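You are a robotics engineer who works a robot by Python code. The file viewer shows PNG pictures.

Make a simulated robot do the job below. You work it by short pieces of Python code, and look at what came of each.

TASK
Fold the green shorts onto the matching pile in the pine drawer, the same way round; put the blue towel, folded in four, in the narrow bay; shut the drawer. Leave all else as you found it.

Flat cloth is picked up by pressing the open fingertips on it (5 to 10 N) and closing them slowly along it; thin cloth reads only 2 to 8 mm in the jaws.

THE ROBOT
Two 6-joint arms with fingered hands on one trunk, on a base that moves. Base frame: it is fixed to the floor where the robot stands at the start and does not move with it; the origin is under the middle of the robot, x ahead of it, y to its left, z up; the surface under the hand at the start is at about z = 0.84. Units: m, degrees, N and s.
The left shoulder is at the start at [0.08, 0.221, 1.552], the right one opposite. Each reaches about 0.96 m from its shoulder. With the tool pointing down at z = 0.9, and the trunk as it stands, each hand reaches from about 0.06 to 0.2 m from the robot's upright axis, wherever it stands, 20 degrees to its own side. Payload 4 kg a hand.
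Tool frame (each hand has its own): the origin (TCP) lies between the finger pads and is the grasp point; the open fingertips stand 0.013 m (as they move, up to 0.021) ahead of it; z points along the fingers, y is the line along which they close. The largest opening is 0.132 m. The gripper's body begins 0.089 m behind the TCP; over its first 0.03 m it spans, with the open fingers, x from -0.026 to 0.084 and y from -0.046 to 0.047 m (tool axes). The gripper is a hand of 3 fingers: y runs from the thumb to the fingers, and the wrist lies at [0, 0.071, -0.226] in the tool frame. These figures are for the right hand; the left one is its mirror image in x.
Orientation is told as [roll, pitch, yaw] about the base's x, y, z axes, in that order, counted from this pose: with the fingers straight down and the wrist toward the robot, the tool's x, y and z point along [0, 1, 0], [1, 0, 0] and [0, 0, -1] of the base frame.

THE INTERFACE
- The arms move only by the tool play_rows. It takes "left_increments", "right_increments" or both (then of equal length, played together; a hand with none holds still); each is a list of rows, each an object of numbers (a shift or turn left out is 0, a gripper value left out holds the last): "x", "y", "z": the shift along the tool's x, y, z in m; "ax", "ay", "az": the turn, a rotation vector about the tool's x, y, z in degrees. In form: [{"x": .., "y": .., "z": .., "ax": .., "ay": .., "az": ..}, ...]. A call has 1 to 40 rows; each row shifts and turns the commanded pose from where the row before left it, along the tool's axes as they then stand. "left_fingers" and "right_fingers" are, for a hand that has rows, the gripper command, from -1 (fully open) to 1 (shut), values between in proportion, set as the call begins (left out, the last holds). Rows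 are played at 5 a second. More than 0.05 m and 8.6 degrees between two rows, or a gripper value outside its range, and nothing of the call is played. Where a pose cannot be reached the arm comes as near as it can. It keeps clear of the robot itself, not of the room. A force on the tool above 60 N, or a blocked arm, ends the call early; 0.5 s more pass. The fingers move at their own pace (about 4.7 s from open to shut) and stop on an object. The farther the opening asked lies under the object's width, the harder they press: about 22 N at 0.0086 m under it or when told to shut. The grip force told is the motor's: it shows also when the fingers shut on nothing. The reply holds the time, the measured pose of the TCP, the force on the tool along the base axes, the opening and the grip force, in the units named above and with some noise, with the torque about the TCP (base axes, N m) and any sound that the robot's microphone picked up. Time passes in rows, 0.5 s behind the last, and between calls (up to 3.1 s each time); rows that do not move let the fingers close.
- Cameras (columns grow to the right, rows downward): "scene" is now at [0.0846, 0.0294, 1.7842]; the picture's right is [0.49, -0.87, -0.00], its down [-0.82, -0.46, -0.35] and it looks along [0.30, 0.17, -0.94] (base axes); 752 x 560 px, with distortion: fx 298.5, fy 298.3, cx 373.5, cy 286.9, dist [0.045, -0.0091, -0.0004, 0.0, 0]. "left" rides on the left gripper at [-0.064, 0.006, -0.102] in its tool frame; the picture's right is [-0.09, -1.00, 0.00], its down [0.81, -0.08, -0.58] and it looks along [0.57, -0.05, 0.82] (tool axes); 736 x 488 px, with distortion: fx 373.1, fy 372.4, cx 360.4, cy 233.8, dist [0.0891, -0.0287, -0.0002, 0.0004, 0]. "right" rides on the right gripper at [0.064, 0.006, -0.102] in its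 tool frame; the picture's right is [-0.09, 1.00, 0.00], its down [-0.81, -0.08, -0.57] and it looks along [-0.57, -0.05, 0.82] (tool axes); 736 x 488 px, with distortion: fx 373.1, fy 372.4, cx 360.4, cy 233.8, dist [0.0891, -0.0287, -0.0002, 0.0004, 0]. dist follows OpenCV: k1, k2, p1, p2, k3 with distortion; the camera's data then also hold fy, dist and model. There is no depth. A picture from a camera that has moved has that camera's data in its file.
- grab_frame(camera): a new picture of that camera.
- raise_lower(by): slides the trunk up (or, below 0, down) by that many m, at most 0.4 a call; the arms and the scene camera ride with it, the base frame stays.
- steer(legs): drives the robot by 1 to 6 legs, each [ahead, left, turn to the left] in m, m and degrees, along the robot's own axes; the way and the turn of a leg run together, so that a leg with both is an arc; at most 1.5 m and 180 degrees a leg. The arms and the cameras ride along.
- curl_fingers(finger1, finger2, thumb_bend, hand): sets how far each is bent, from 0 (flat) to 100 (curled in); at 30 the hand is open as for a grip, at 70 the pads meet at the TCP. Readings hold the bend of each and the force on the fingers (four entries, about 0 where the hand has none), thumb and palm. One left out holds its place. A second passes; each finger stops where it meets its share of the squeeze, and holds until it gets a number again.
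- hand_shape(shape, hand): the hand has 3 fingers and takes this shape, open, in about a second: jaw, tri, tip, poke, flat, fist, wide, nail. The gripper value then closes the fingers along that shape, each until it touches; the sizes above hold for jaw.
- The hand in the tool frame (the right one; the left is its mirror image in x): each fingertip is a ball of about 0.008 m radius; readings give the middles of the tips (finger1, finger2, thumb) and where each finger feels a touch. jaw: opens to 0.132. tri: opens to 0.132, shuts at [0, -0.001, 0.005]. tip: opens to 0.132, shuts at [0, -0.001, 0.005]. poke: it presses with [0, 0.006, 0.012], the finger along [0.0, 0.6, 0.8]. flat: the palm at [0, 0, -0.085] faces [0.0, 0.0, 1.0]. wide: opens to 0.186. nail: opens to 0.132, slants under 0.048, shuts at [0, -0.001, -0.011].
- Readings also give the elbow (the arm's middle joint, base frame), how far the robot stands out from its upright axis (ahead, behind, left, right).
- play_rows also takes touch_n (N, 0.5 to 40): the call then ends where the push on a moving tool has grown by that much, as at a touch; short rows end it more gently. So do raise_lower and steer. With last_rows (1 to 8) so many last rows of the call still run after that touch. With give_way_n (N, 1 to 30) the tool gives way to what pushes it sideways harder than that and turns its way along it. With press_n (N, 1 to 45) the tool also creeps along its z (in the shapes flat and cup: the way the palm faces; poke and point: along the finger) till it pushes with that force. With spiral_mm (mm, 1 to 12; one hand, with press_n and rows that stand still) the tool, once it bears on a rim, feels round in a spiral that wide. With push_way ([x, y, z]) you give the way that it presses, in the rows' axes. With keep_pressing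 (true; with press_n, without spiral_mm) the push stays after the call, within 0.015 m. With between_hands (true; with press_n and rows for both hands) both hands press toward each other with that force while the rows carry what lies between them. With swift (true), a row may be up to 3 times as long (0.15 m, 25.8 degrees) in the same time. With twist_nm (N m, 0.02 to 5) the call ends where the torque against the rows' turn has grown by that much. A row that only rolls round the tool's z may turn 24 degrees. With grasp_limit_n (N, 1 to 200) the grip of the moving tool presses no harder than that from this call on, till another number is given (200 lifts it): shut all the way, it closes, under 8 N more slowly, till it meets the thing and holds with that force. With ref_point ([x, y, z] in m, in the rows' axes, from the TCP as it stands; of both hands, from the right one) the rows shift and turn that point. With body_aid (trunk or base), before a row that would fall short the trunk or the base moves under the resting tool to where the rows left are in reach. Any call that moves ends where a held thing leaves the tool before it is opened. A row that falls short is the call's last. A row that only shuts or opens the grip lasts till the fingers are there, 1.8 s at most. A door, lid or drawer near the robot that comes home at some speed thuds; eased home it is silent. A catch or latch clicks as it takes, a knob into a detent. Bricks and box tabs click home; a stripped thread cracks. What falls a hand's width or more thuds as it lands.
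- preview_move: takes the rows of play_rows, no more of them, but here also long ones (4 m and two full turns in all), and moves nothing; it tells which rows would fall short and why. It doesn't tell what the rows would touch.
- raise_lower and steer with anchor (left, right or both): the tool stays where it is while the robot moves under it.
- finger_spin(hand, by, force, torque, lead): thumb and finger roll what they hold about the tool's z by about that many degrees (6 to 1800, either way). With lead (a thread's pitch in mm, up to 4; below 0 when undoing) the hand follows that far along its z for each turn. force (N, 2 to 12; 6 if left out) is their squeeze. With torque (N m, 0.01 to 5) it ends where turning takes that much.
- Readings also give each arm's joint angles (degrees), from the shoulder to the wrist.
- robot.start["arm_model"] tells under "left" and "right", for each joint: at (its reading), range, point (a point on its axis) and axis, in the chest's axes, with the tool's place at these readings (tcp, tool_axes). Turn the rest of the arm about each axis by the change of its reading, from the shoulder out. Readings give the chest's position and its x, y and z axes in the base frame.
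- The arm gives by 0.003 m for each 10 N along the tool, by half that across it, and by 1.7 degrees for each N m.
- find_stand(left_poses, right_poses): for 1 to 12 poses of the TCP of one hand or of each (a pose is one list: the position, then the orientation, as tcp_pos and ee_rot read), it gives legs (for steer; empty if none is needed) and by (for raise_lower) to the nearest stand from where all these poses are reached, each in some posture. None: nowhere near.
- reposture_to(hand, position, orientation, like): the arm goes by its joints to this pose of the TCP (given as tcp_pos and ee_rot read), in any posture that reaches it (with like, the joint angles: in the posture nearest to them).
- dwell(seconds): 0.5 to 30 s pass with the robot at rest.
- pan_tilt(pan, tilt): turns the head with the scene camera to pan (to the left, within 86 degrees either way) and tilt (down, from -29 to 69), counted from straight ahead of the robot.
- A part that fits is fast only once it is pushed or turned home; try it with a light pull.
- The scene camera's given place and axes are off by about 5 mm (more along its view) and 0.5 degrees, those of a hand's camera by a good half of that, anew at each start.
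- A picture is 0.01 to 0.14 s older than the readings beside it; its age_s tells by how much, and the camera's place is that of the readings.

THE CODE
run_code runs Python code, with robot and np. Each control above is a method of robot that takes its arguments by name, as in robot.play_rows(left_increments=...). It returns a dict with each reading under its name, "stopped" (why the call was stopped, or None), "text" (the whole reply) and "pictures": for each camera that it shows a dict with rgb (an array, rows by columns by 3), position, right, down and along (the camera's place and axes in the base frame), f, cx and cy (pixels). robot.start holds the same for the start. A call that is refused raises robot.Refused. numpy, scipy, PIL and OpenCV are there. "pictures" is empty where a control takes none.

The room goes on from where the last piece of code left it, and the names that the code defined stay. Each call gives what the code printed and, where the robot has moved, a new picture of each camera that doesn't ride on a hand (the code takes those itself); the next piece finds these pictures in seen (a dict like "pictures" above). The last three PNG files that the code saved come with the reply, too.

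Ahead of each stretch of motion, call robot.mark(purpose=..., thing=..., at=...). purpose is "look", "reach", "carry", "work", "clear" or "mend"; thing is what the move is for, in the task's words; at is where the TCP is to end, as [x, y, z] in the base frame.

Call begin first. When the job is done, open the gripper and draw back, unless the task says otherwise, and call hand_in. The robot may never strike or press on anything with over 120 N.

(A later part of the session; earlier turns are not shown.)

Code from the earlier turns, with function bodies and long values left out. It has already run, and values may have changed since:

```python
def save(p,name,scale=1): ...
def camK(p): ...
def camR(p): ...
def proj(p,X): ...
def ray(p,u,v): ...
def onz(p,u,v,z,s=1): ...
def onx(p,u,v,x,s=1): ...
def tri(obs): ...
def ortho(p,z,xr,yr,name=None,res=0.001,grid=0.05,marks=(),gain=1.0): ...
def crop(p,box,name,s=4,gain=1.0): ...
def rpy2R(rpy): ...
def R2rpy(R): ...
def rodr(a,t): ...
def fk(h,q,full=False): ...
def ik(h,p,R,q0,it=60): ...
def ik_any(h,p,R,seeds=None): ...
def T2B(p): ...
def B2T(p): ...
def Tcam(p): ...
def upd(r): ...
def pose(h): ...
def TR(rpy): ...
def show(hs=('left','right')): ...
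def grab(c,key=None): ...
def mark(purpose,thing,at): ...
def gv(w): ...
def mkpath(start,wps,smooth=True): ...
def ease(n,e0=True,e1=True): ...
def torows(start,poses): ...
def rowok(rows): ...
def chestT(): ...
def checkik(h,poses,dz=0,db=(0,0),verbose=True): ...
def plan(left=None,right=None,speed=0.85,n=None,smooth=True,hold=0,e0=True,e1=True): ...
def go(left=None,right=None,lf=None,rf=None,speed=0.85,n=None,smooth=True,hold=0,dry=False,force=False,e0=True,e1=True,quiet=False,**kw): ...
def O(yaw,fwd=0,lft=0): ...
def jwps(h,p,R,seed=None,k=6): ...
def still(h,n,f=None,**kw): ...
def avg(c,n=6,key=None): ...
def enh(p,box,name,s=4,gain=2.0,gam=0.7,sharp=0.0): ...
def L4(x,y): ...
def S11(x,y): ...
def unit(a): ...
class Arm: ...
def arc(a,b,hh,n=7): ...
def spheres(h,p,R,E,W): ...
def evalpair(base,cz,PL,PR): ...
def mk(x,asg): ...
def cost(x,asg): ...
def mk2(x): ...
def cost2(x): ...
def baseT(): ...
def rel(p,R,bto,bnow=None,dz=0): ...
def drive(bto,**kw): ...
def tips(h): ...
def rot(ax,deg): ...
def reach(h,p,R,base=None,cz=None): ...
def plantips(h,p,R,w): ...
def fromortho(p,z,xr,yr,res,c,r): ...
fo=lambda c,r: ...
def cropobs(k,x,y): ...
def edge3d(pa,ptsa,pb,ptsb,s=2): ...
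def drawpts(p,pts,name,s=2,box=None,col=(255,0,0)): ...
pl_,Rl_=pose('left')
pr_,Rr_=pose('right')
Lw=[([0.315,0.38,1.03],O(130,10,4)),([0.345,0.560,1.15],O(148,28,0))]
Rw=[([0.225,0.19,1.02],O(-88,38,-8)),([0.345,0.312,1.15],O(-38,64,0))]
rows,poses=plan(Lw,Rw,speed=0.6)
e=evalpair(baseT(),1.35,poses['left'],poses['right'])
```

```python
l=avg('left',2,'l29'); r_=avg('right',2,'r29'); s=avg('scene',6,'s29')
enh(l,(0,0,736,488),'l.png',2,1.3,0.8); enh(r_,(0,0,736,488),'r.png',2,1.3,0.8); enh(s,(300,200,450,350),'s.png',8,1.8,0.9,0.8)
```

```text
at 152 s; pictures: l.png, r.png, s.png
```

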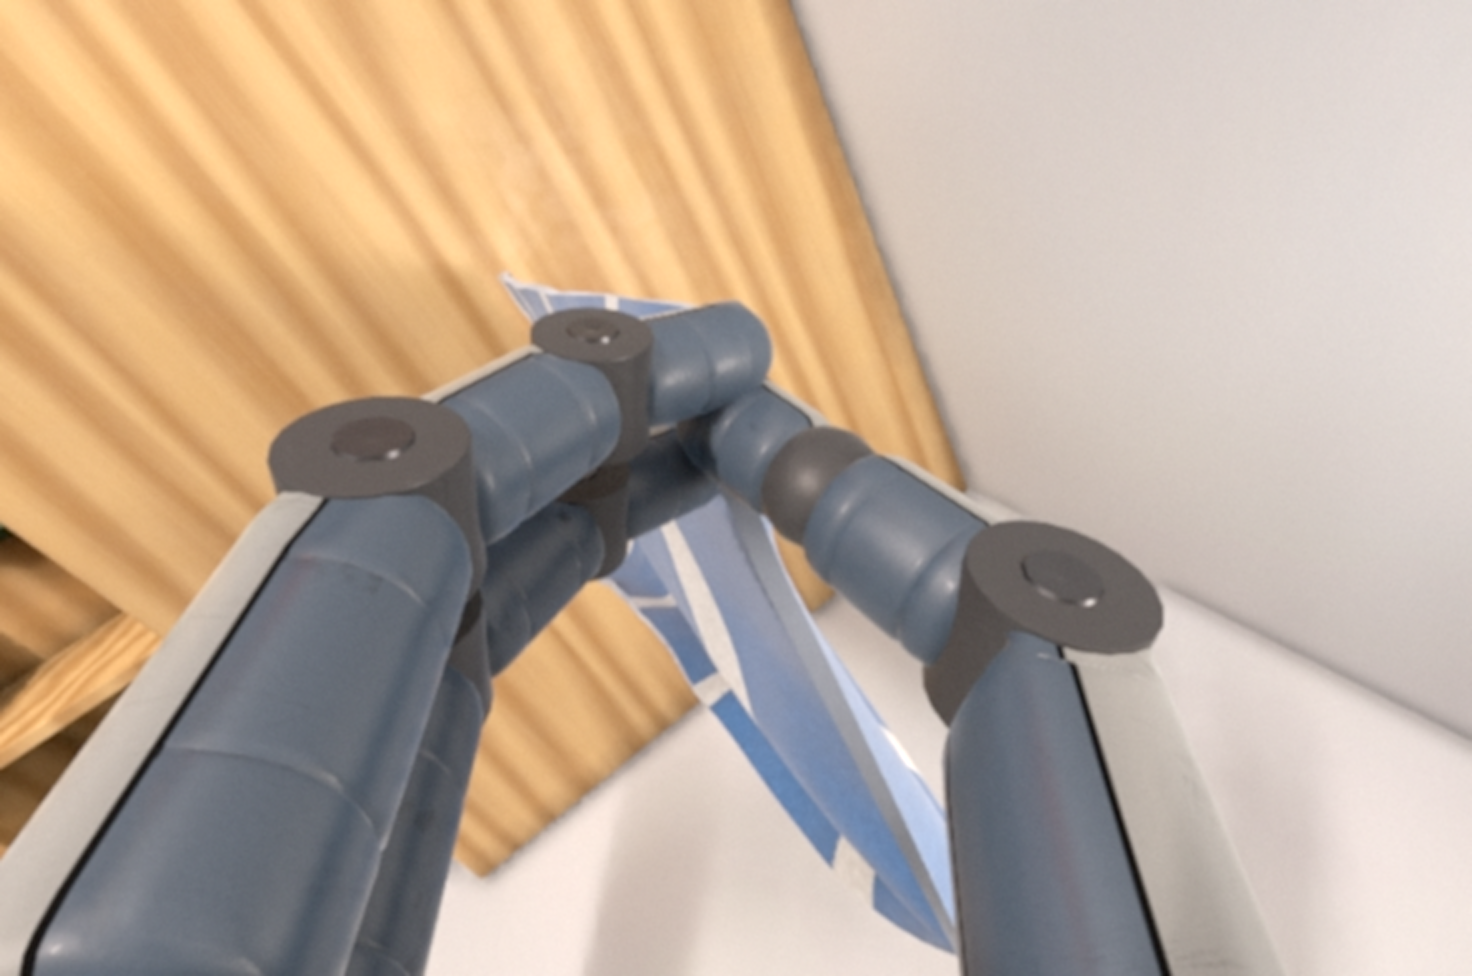

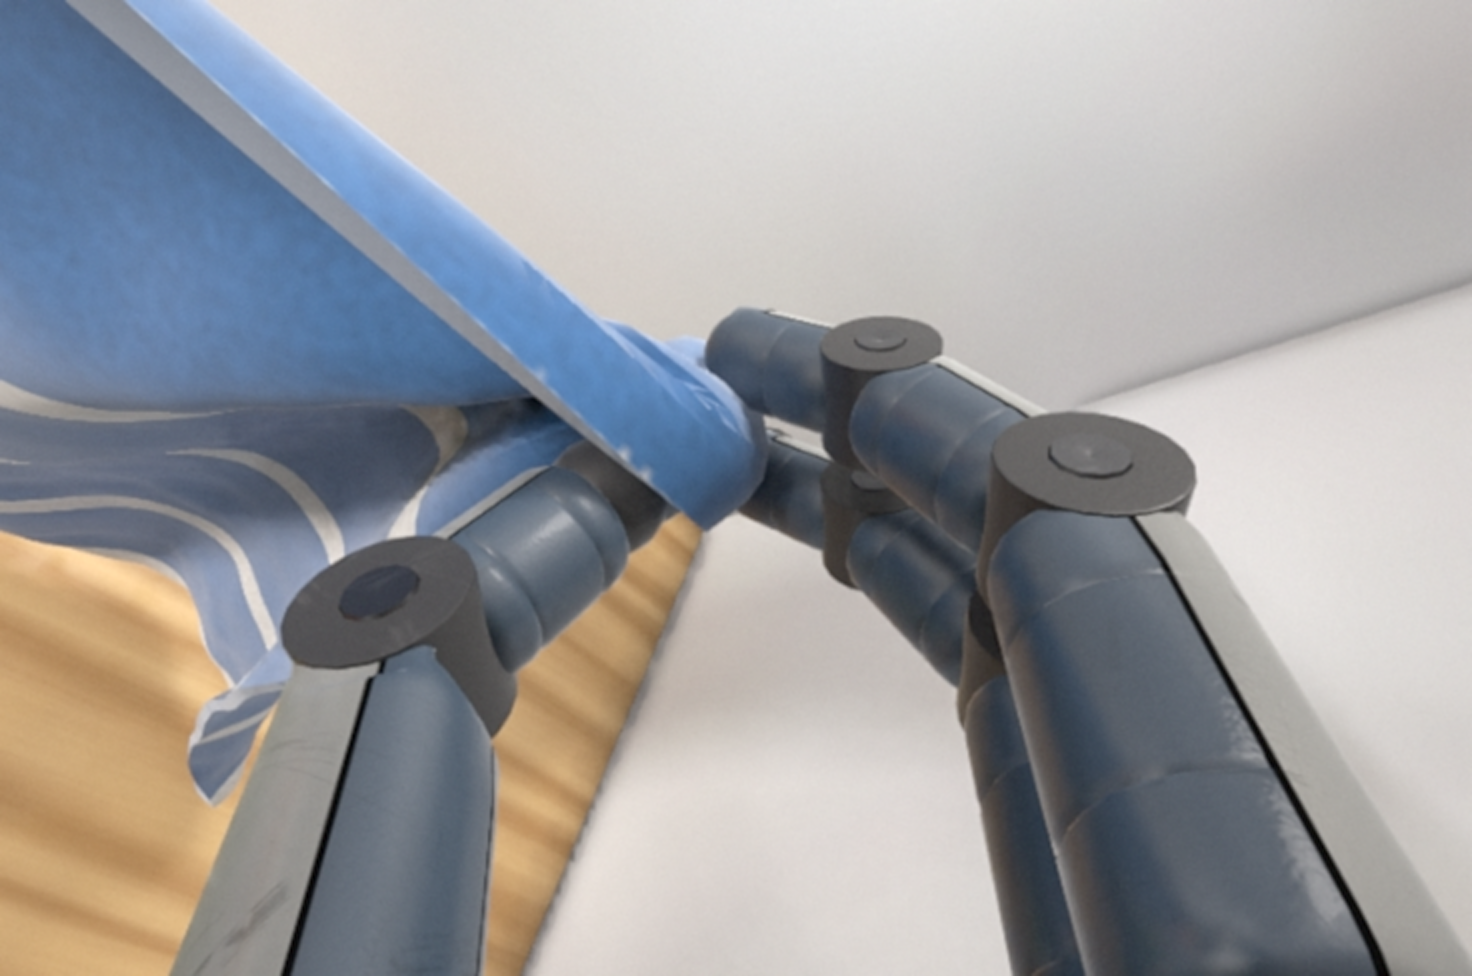

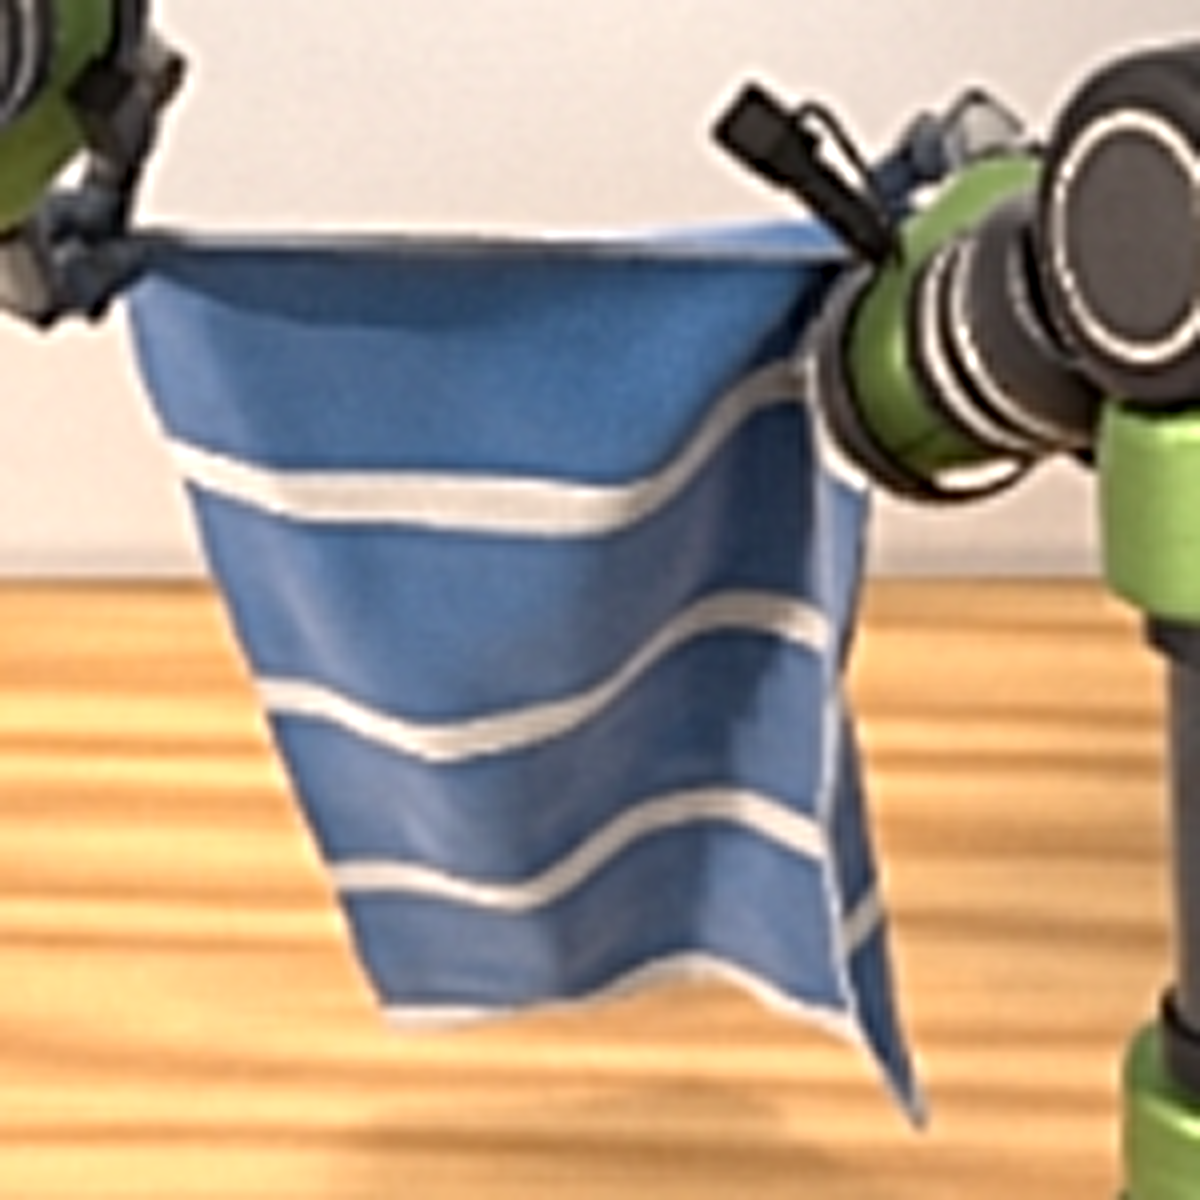

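```python
S8=lambda x,y:(s,300*8+x,200*8+y,8)
print('BL',tri([(l,505,275,2),S8(385,1018)]))
print('BR',tri([(r_,213,803,2),S8(922,1128)]))
print('pleat bottom',tri([(r_,192,745,2),S8(852,1020)]))
print('bottom wave',tri([(r_,180,572,2),S8(700,965)]))
for x,y in [(175,460),(265,692),(335,876),(385,1018)]: print(onx(s,300*8+x,200*8+y,0.345,8))
print('right edge stripes',tri([(l,845,865,2),S8(845,470)]),tri([(l,710,690,2),S8(835,680)]))
print(tips('left'),tips('right'))
enh(r_,(70,170,300,420),'r.png',5,1.3,0.8,0.8)
```

```text
BL (array([0.368 , 0.508 , 0.8992]), [0.001, 0.001])
BR (array([0.2848, 0.27  , 0.947 ]), [0.0035, 0.0035])
pleat bottom (array([0.3011, 0.3034, 1.0052]), [0.0031, 0.0031])
bottom wave (array([0.381 , 0.3579, 0.9233]), [0.0053, 0.0053])
[0.345  0.55   1.2794]
[0.345  0.5329 1.1602]
[0.345  0.5167 1.0438]
[0.345  0.5034 0.9366]
right edge stripes (array([0.3141, 0.333 , 1.3054]), [0.0001, 0.0001]) (array([0.3139, 0.332 , 1.1945]), [0.0075, 0.0075])
[[0.3526 0.5701 1.3796]
 [0.3388 0.5524 1.3697]
 [0.3481 0.5579 1.3779]] [[0.3541 0.3209 1.3868]
 [0.3488 0.302  1.3734]
 [0.3474 0.3179 1.3722]]
at 152 s; pictures: r.png
```

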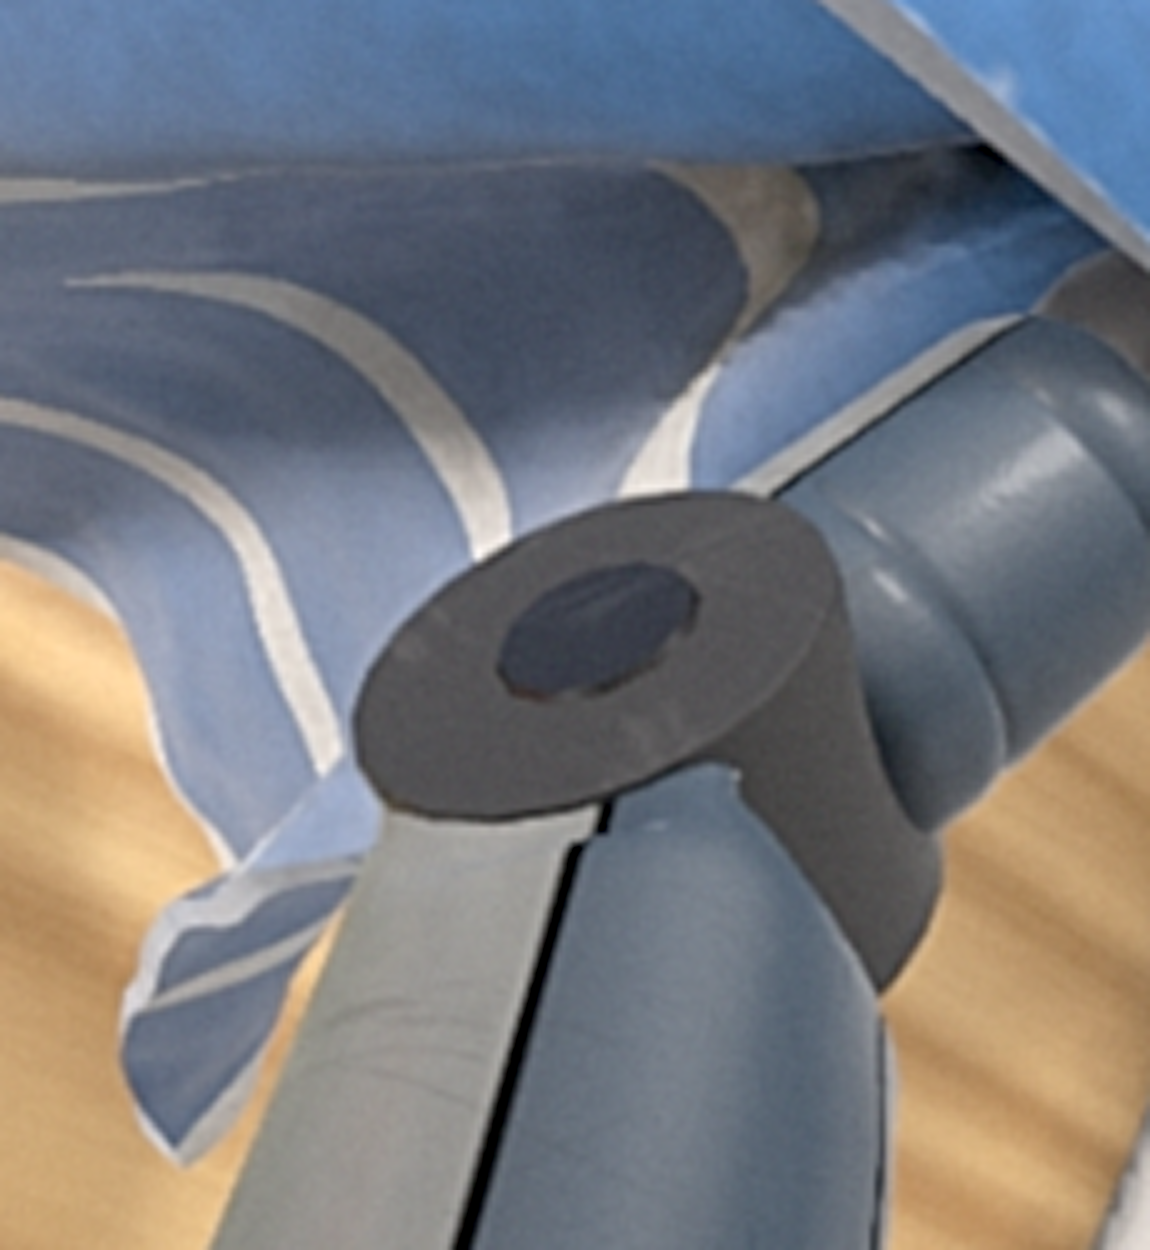

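```python
for ub in [-0.3345,-0.40,-0.45]:
    b=np.array([ub,0.4137,0.0]); print('base',ub)
    for u,z in [(0.12,1.335),(0.27,1.21),(0.43,1.085),(0.18,0.868)]:
        print('  ',u,z,'L',[((y,f),reach('left',[u,0.558,z],O(y,f),b,1.579)) for y,f in [(145,28),(145,42)]],'R',[((y,f),reach('right',[u,0.32,z-(0.03 if z>0.9 else 0)],O(y,f),b,1.579)) for y,f in [(-38,48),(-38,64),(-50,75)]])
```

```text
base -0.3345
   0.12 1.335 L [((145, 28), (0.233, -8)), ((145, 42), (0.218, -10))] R [((-38, 48), (0.272, -15)), ((-38, 64), (0.248, -5)), ((-50, 75), (0.252, -4))]
   0.27 1.21 L [((145, 28), (0.419, 26)), ((145, 42), (0.411, 24))] R [((-38, 48), (0.454, 11)), ((-38, 64), (0.436, 29)), ((-50, 75), (0.442, 30))]
   0.43 1.085 L [((145, 28), (0.62, 43)), ((145, 42), (0.613, 66))] R [((-38, 48), (0.652, 40)), ((-38, 64), (0.636, 57)), ((-50, 75), (0.643, 64))]
   0.18 0.868 L [((145, 28), (0.608, 57)), ((145, 42), (0.632, 23))] R [((-38, 48), (0.608, 61)), ((-38, 64), (0.624, 57)), ((-50, 75), (0.655, 58))]
base -0.4
   0.12 1.335 L [((145, 28), (0.295, 3)), ((145, 42), (0.275, -1))] R [((-38, 48), (0.332, -12)), ((-38, 64), (0.303, 4)), ((-50, 75), (0.3, 4))]
   0.27 1.21 L [((145, 28), (0.478, 28)), ((145, 42), (0.465, 35))] R [((-38, 48), (0.512, 14)), ((-38, 64), (0.49, 33)), ((-50, 75), (0.492, 41))]
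   0.43 1.085 L [((145, 28), (0.677, 51)), ((145, 42), (0.667, 55))] R [((-38, 48), (0.709, 31)), ((-38, 64), (0.69, 44)), ((-50, 75), (0.693, 42))]
   0.18 0.868 L [((145, 28), (0.641, 65)), ((145, 42), (0.659, 26))] R [((-38, 48), (0.643, 61)), ((-38, 64), (0.654, 60)), ((-50, 75), (0.68, 49))]
base -0.45
   0.12 1.335 L [((145, 28), (0.343, 12)), ((145, 42), (0.32, 7))] R [((-38, 48), (0.379, -10)), ((-38, 64), (0.347, 9)), ((-50, 75), (0.341, 11))]
   0.27 1.21 L [((145, 28), (0.524, 30)), ((145, 42), (0.509, 39))] R [((-38, 48), (0.557, 18)), ((-38, 64), (0.533, 35)), ((-50, 75), (0.532, 50))]
   0.43 1.085 L [((145, 28), (0.721, None)), ((145, 42), (0.709, 31))] R [((-38, 48), (0.753, None)), ((-38, 64), (0.732, None)), ((-50, 75), (0.733, None))]
   0.18 0.868 L [((145, 28), (0.669, 54)), ((145, 42), (0.684, 25))] R [((-38, 48), (0.673, 52)), ((-38, 64), (0.68, 49)), ((-50, 75), (0.704, 35))]
at 152 s; pictures: none, as the robot has not moved
```

```python
mark('carry','blue towel',[0.125,0.558,1.345])
r=drive(baseT()-[0.085,0,0])
vl,vr=0.558,0.319
Lw=[([0.125,vl,1.345],O(145,28))]; Rw=[([0.125,vr,1.315],O(-42,68))]
go(left=Lw,right=Rw,speed=0.3,dry=True)
r=go(left=Lw,right=Rw,speed=0.3)
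s=avg('scene',3,'s30'); enh(s,(270,230,490,450),'s0.png',5,1.7,0.9,0.5)
```

```text
t 153.6 stopped None | base uv [-0.4233  0.4124] hd -0.0 chest z 1.579
  left [0.261  0.5604 1.3787] [-15.8  23.4 144.9] F [-1.4 -5.  -8.8] w 0.0 g 21.8 ff [0.0, 0.0, 0.0, 0.0, 0.1, 0.0] q [-4.7, 31.6, 0.0, 117.0, 15.5, -84.4, 155.1]
  right [0.262  0.314  1.3789] [ 51.6 -45.1 -60.5] F [-0.4  1.9  0.7] w 0.0 g 21.7 ff [0.1, 0.0, 0.0, 0.0, 0.1, 0.0] q [-10.6, 27.7, 0.0, 119.0, 19.1, -111.5, 47.4]
  ik left bad [] min [ -6.  14.   0. 117.  16. -91. 155.] max [ -5.  31.   0. 140.  16. -84. 155.] min v of joints 0.57
  ik right bad [] min [ -16.    1.    0.  119.   15. -111.   48.] max [ -11.   27.    0.  140.   19. -100.   51.] min v of joints 0.19
rows 12
every row is in reach
left fingertips at the last pose, as now bent (base frame): [[0.358, 0.254, 1.345], [0.348, 0.234, 1.335], [0.356, 0.242, 1.344]]
right fingertips at the last pose, as now bent (base frame): [[0.405, 0.017, 1.324], [0.404, -0.002, 1.308], [0.4, 0.014, 1.309]]
t 158.0 stopped None | base uv [-0.423   0.4125] hd -0.0 chest z 1.579
  left [0.1218 0.557  1.346 ] [-17.   22.5 141.4] F [-0.7 -2.6 -9.1] w 0.0 g 22.0 ff [0.0, 0.0, 0.0, 0.1, 0.1, 0.0] q [-6.7, 14.0, 0.0, 141.2, 15.7, -91.6, 155.3]
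  right [0.1219 0.318  1.3159] [ 58.9 -43.7 -67.1] F [-0.9 -0.5  1. ] w 0.0 g 21.9 ff [0.0, 0.1, 0.0, 0.0, 0.0, 0.0] q [-16.1, 0.5, 0.0, 141.3, 15.8, -100.6, 50.7]
at 159 s; pictures: scene, s0.png
```

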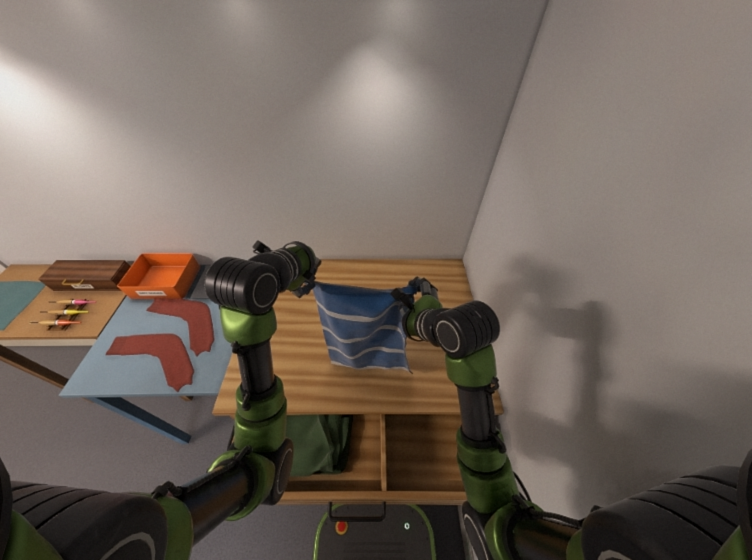

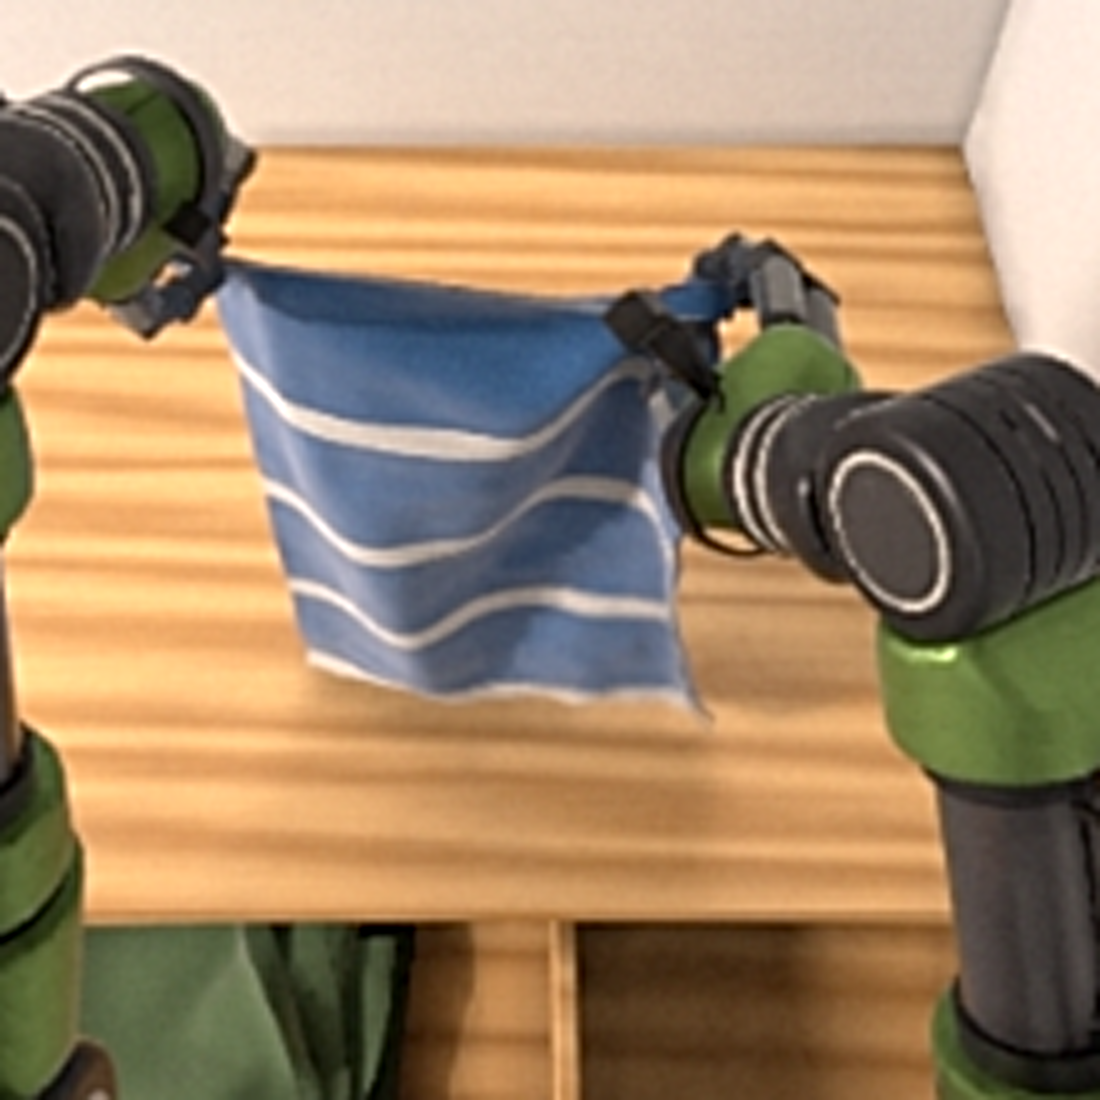

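```python
Lw=[([0.165,vl,1.312],O(145,30)),([0.28,vl,1.215],O(145,34)),([0.412,vl,1.085],O(145,38))]
Rw=[([0.165,vr,1.282],O(-42,68)),([0.28,vr,1.185],O(-42,66)),([0.412,vr,1.058],O(-42,64))]
mark('work','blue towel',Lw[-1][0])
r=go(left=Lw,right=Rw,speed=0.4)
s=avg('scene',4,'s31'); enh(s,(270,230,490,450),'s0.png',5,1.7,0.9,0.5)
ortho(s,0.845,(0.0,0.55),(0.15,0.72),'o.png',res=0.0006,gain=1.6)
enh(grab('right','r31'),(0,0,736,488),'r.png',1,1.3,0.8)
```

```text
t 164.1 stopped None | base uv [-0.423   0.4125] hd -0.0 chest z 1.579
  left [0.4135 0.5587 1.0847] [-24.2  30.3 138.3] F [-0.6 -3.1 -9.7] w 0.0 g 22.3 ff [0.0, 0.1, 0.0, 0.0, 0.1, 0.1] q [-3.4, 31.1, 0.0, 57.1, 51.8, -23.6, 103.5]
  right [0.4125 0.3177 1.0579] [ 54.  -41.9 -64.3] F [-0.5  0.2  1.5] w 0.0 g 22.2 ff [0.1, 0.1, 0.0, 0.0, 0.1, 0.0] q [-7.9, 34.1, 0.0, 48.2, 27.6, -50.5, 23.5]
at 164 s; pictures: scene, s0.png, o.png, r.png
```

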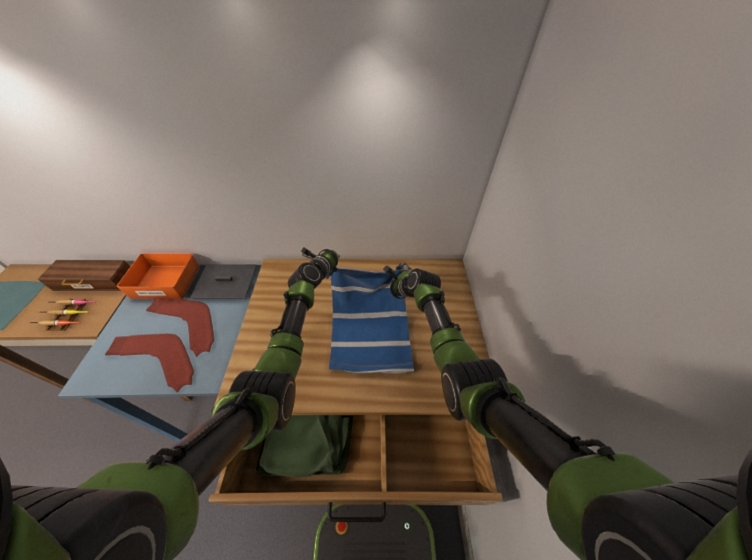

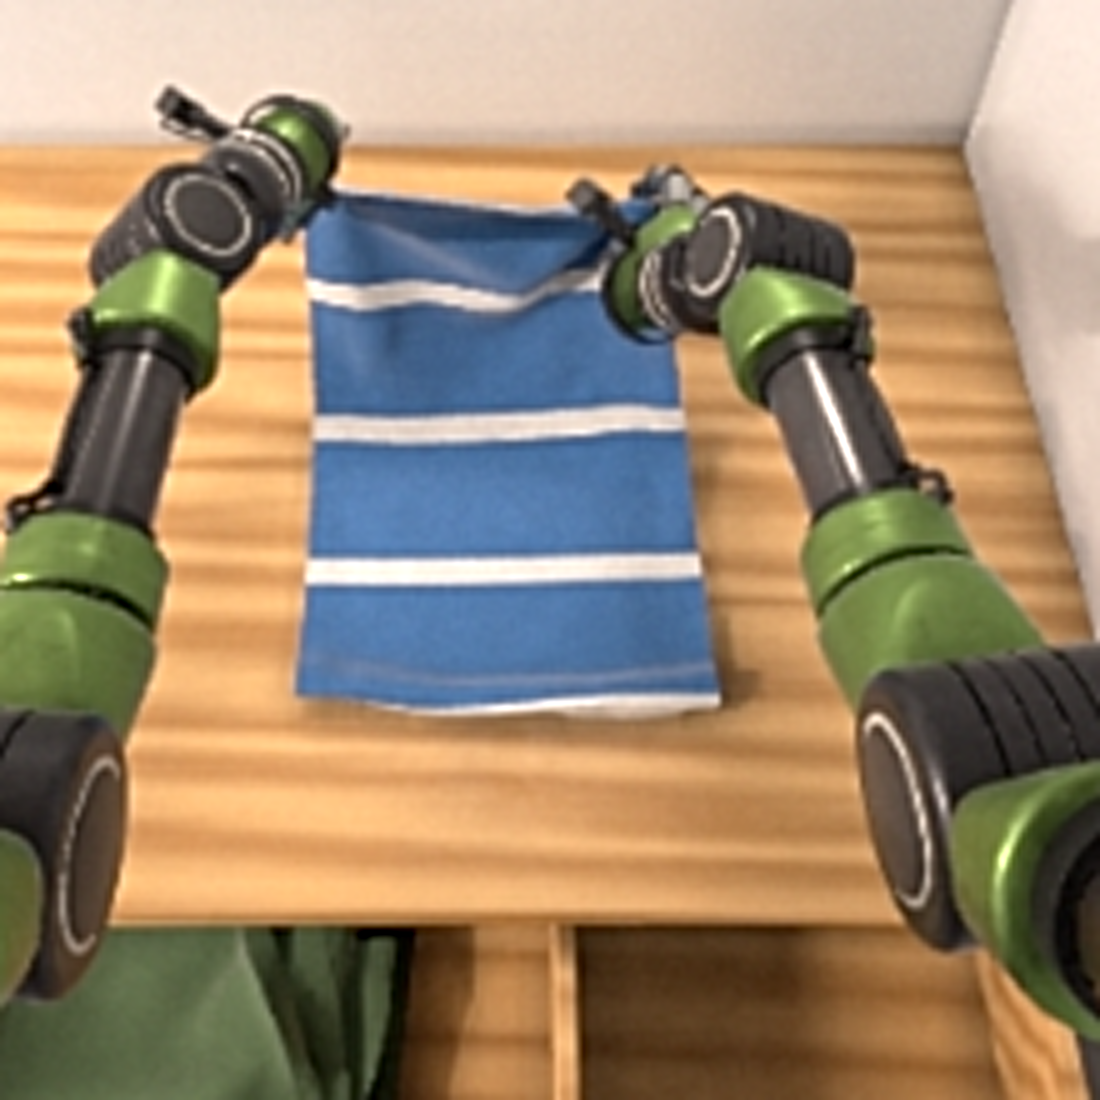

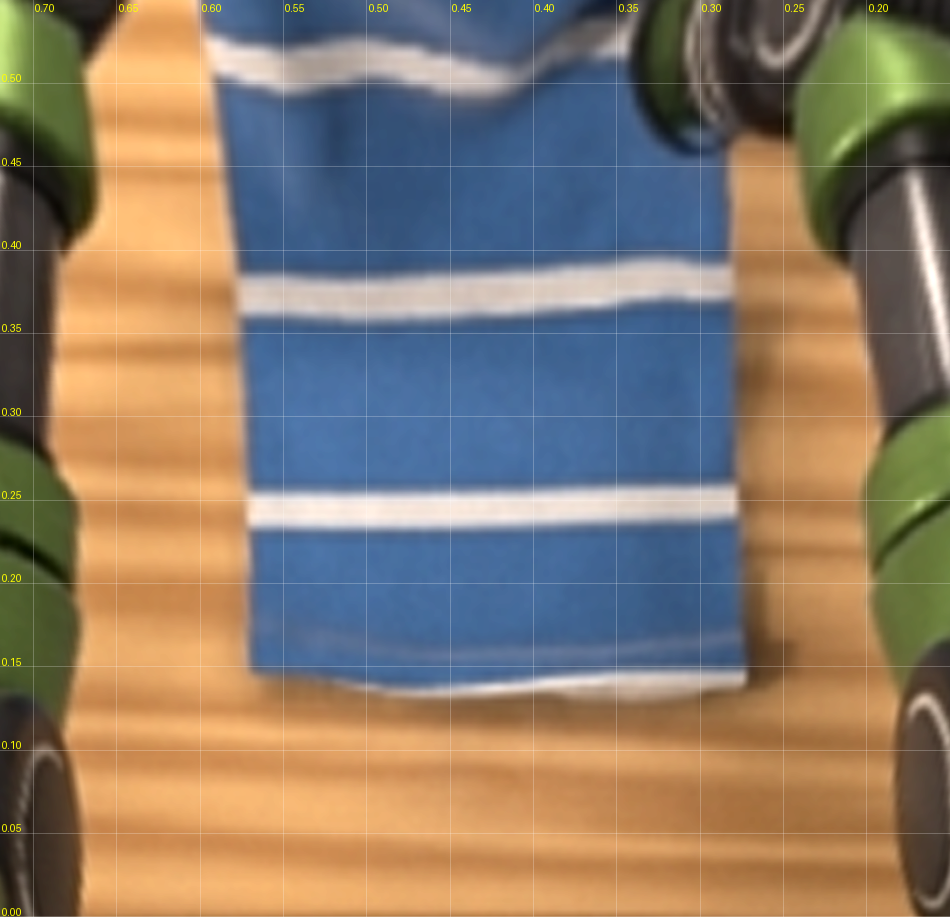

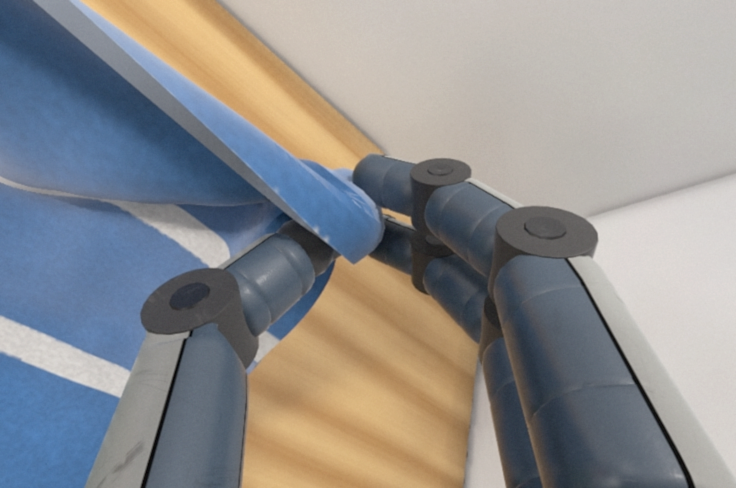

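```python
mark('work','blue towel',[0.47,0.558,1.085])
r=drive(baseT()+[0.06,0,0])
s=avg('scene',6,'s32'); enh(s,(310,300,440,410),'s0.png',9,1.7,0.9,0.9)
ortho(s,0.845,(0.0,0.55),(0.15,0.72),'o.png',res=0.0006,gain=1.6)
```

```text
t 166.4 stopped None | base uv [-0.3628  0.412 ] hd -0.1 chest z 1.579
  left [0.4724 0.5586 1.0863] [-24.3  30.3 138.2] F [-0.  -3.3 -9.4] w 0.0 g 22.0 ff [0.0, 0.1, 0.0, 0.1, 0.1, 0.0] q [-3.4, 31.0, 0.0, 57.4, 51.6, -23.7, 103.7]
  right [0.4712 0.3178 1.0591] [ 54.  -41.9 -64.3] F [-0.9 -0.2  1.2] w 0.0 g 21.8 ff [0.0, 0.1, 0.1, 0.0, 0.0, 0.0] q [-8.0, 33.9, 0.0, 48.6, 27.5, -50.7, 23.7]
at 168 s; pictures: scene, s0.png, o.png
```

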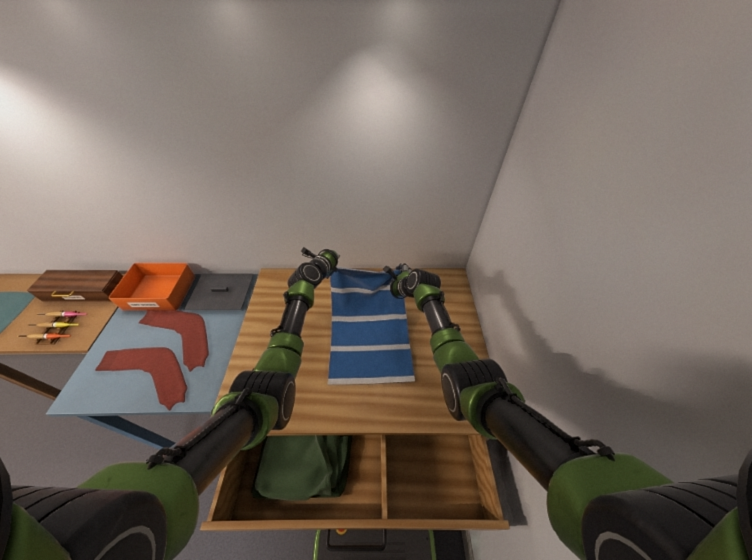

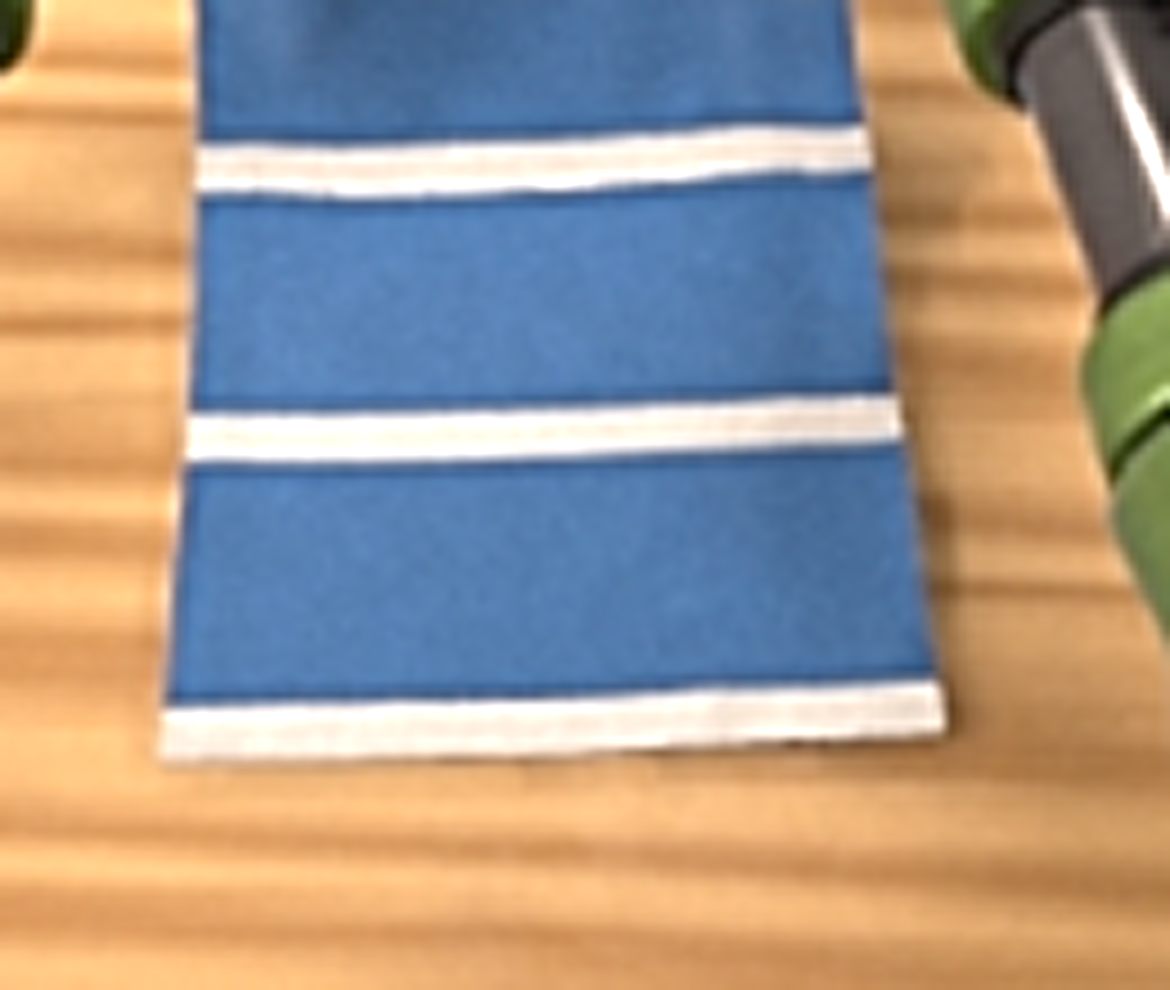

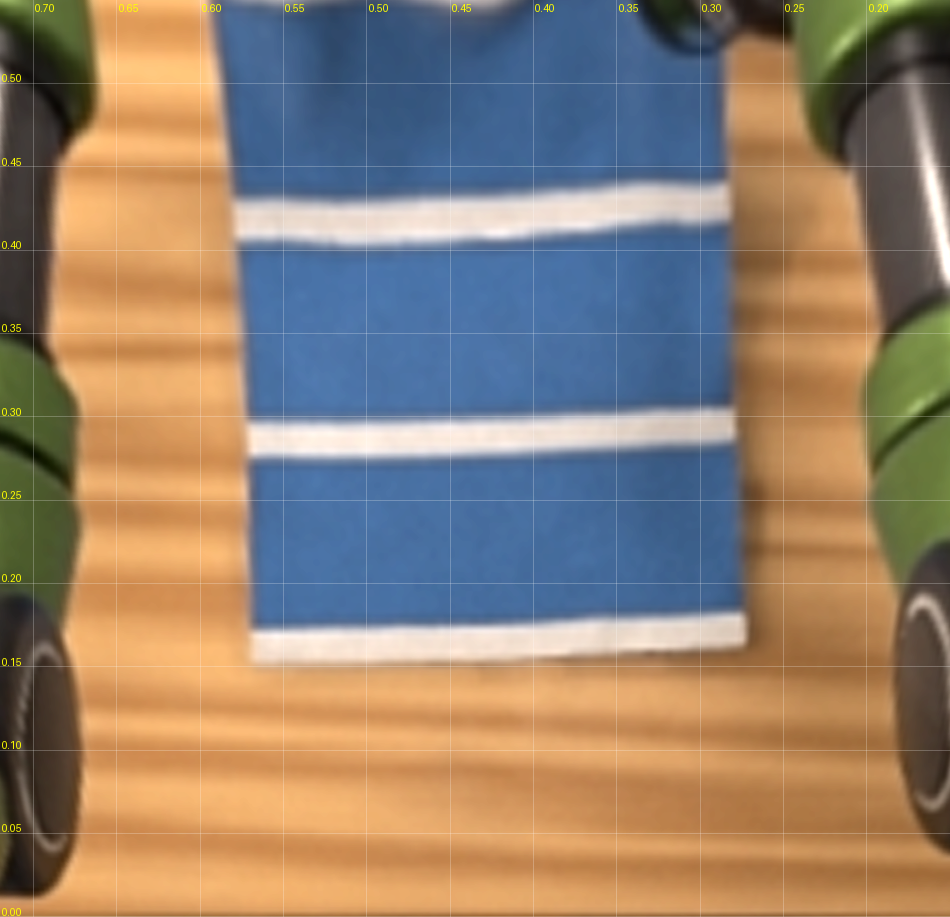

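```python
Lw=[([0.40,0.560,1.075],O(146,35)),([0.285,0.561,0.995],O(147,30)),([0.195,0.561,0.905],O(148,26)),([0.168,0.561,0.870],O(148,25))]
Rw=[([0.41,0.319,1.05],O(-42,60)),([0.31,0.319,0.985],O(-40,54)),([0.228,0.319,0.905],O(-38,49)),([0.203,0.319,0.873],O(-38,47))]
go(left=Lw,right=Rw,speed=0.42,dry=True)
mark('work','blue towel',Lw[-1][0])
r=go(left=Lw,right=Rw,speed=0.42)
s=avg('scene',4,'s33'); ortho(s,0.85,(0.0,0.55),(0.15,0.72),'o.png',res=0.0006,gain=1.6)
enh(grab('right','r33'),(0,0,736,488),'r.png',1,1.3,0.8); enh(grab('left','l33'),(0,0,736,488),'l.png',1,1.3,0.8)
```

```text
ik left bad [] min [ -6.  -7.   0.  59.  35. -30.  99.] max [ -3.  30.   0.  85.  60. -17. 123.] min v of joints 0.57
  ik right bad [] min [-13.   2.   0.  49.  22. -63.  24.] max [ -8.  33.   0.  76.  27. -51.  33.] min v of joints 0.19
rows 20
every row is in reach
left fingertips at the last pose, as now bent (base frame): [[0.403, 0.268, 0.868], [0.393, 0.247, 0.86], [0.402, 0.255, 0.868]]
right fingertips at the last pose, as now bent (base frame): [[0.488, 0.035, 0.877], [0.483, 0.015, 0.865], [0.478, 0.03, 0.865]]
t 173.2 stopped None | base uv [-0.363  0.412] hd -0.1 chest z 1.579
  left [0.1699 0.5605 0.8684] [-13.7  20.9 145.4] F [-1.1 -3.1 -8.3] w 0.0 g 22.3 ff [0.0, 0.0, 0.0, 0.0, 0.1, 0.0] q [-6.7, -6.7, 0.0, 76.4, 59.9, -16.3, 99.0]
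  right [0.2047 0.3189 0.8718] [ 33.3 -35.3 -48.8] F [-0.9  0.3  0.9] w 0.0 g 22.0 ff [0.0, 0.0, 0.0, 0.1, 0.1, 0.1] q [-13.2, 2.2, 0.0, 70.4, 23.7, -56.3, 30.8]
at 173 s; pictures: scene, o.png, r.png, l.png
```

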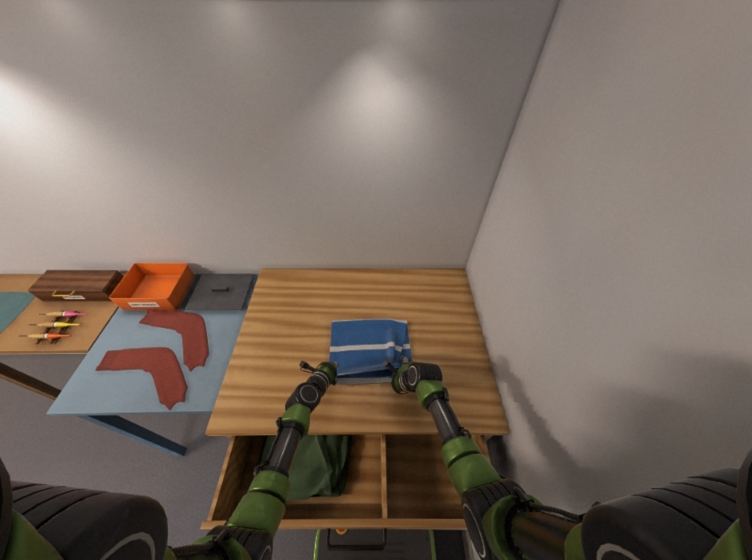

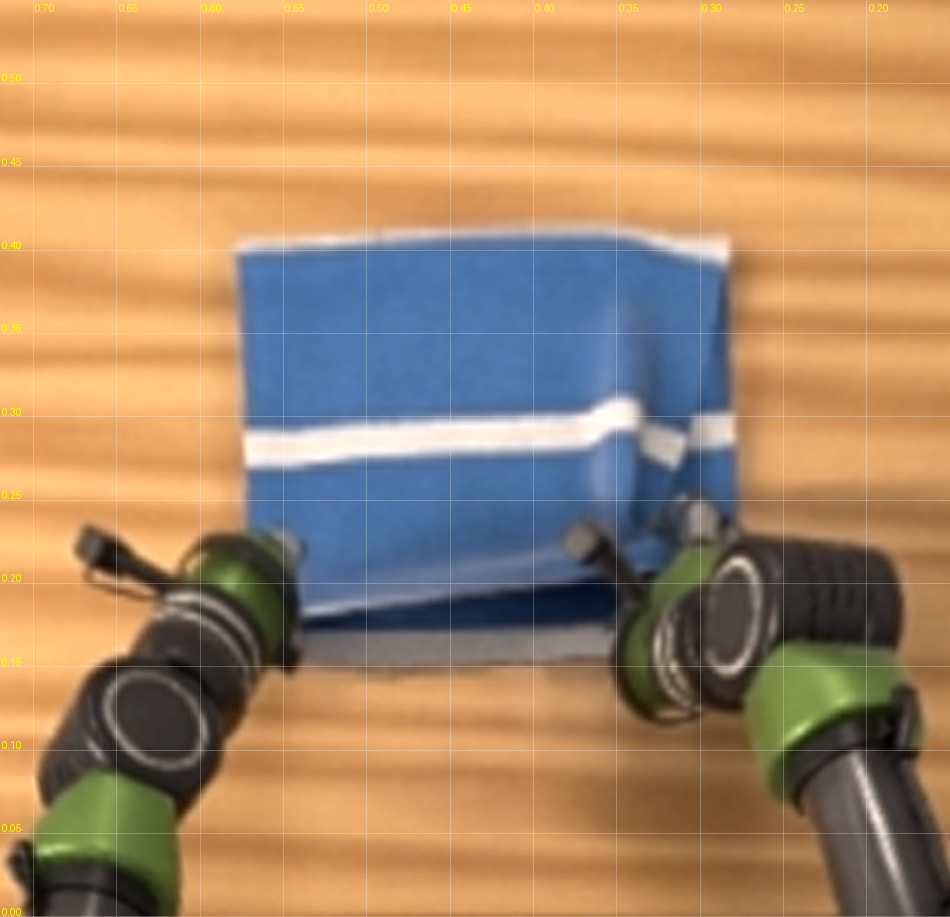

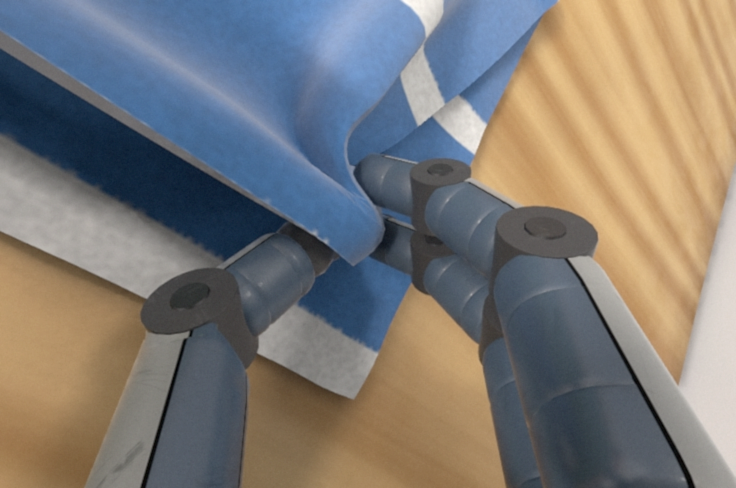

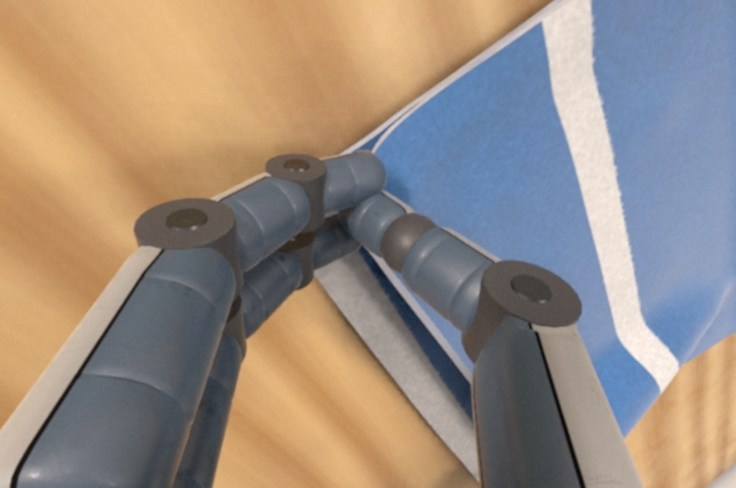

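```python
pl_,Rl_=pose('left'); pr_,Rr_=pose('right')
r=go(left=[(pl_+[-0.013,0,-0.001],Rl_)],right=[(pr_+[-0.013,-0.001,-0.001],Rr_)],n=3,quiet=True)
mark('clear','blue towel',pr_+[-0.06,-0.05,0])
r=still('both',4,gv(0.036))
enh(grab('right','r34'),(0,0,736,488),'r0.png',1,1.3,0.8)
enh(grab('left','l34'),(0,0,736,488),'l0.png',1,1.3,0.8)
```

```text
t 175.7 stopped None | base uv [-0.363  0.412] hd -0.1 chest z 1.579
  left [0.157  0.5613 0.868 ] [-13.7  21.  145.5] F [-0.7 -2.  -8.8] w 0.0362 g 0.1 ff [0.0, 0.0, 0.0, 0.1, 0.0, 0.0] q [-6.8, -8.5, 0.0, 78.1, 60.4, -16.2, 98.6]
  right [0.1922 0.3182 0.8718] [ 33.4 -35.3 -48.8] F [-0.7 -1.4  2.6] w 0.036 g 0.0 ff [0.1, 0.1, 0.0, 0.0, 0.0, 0.0] q [-13.6, 0.2, 0.0, 72.6, 23.6, -56.4, 31.2]
at 176 s; pictures: scene, r0.png, l0.png
```

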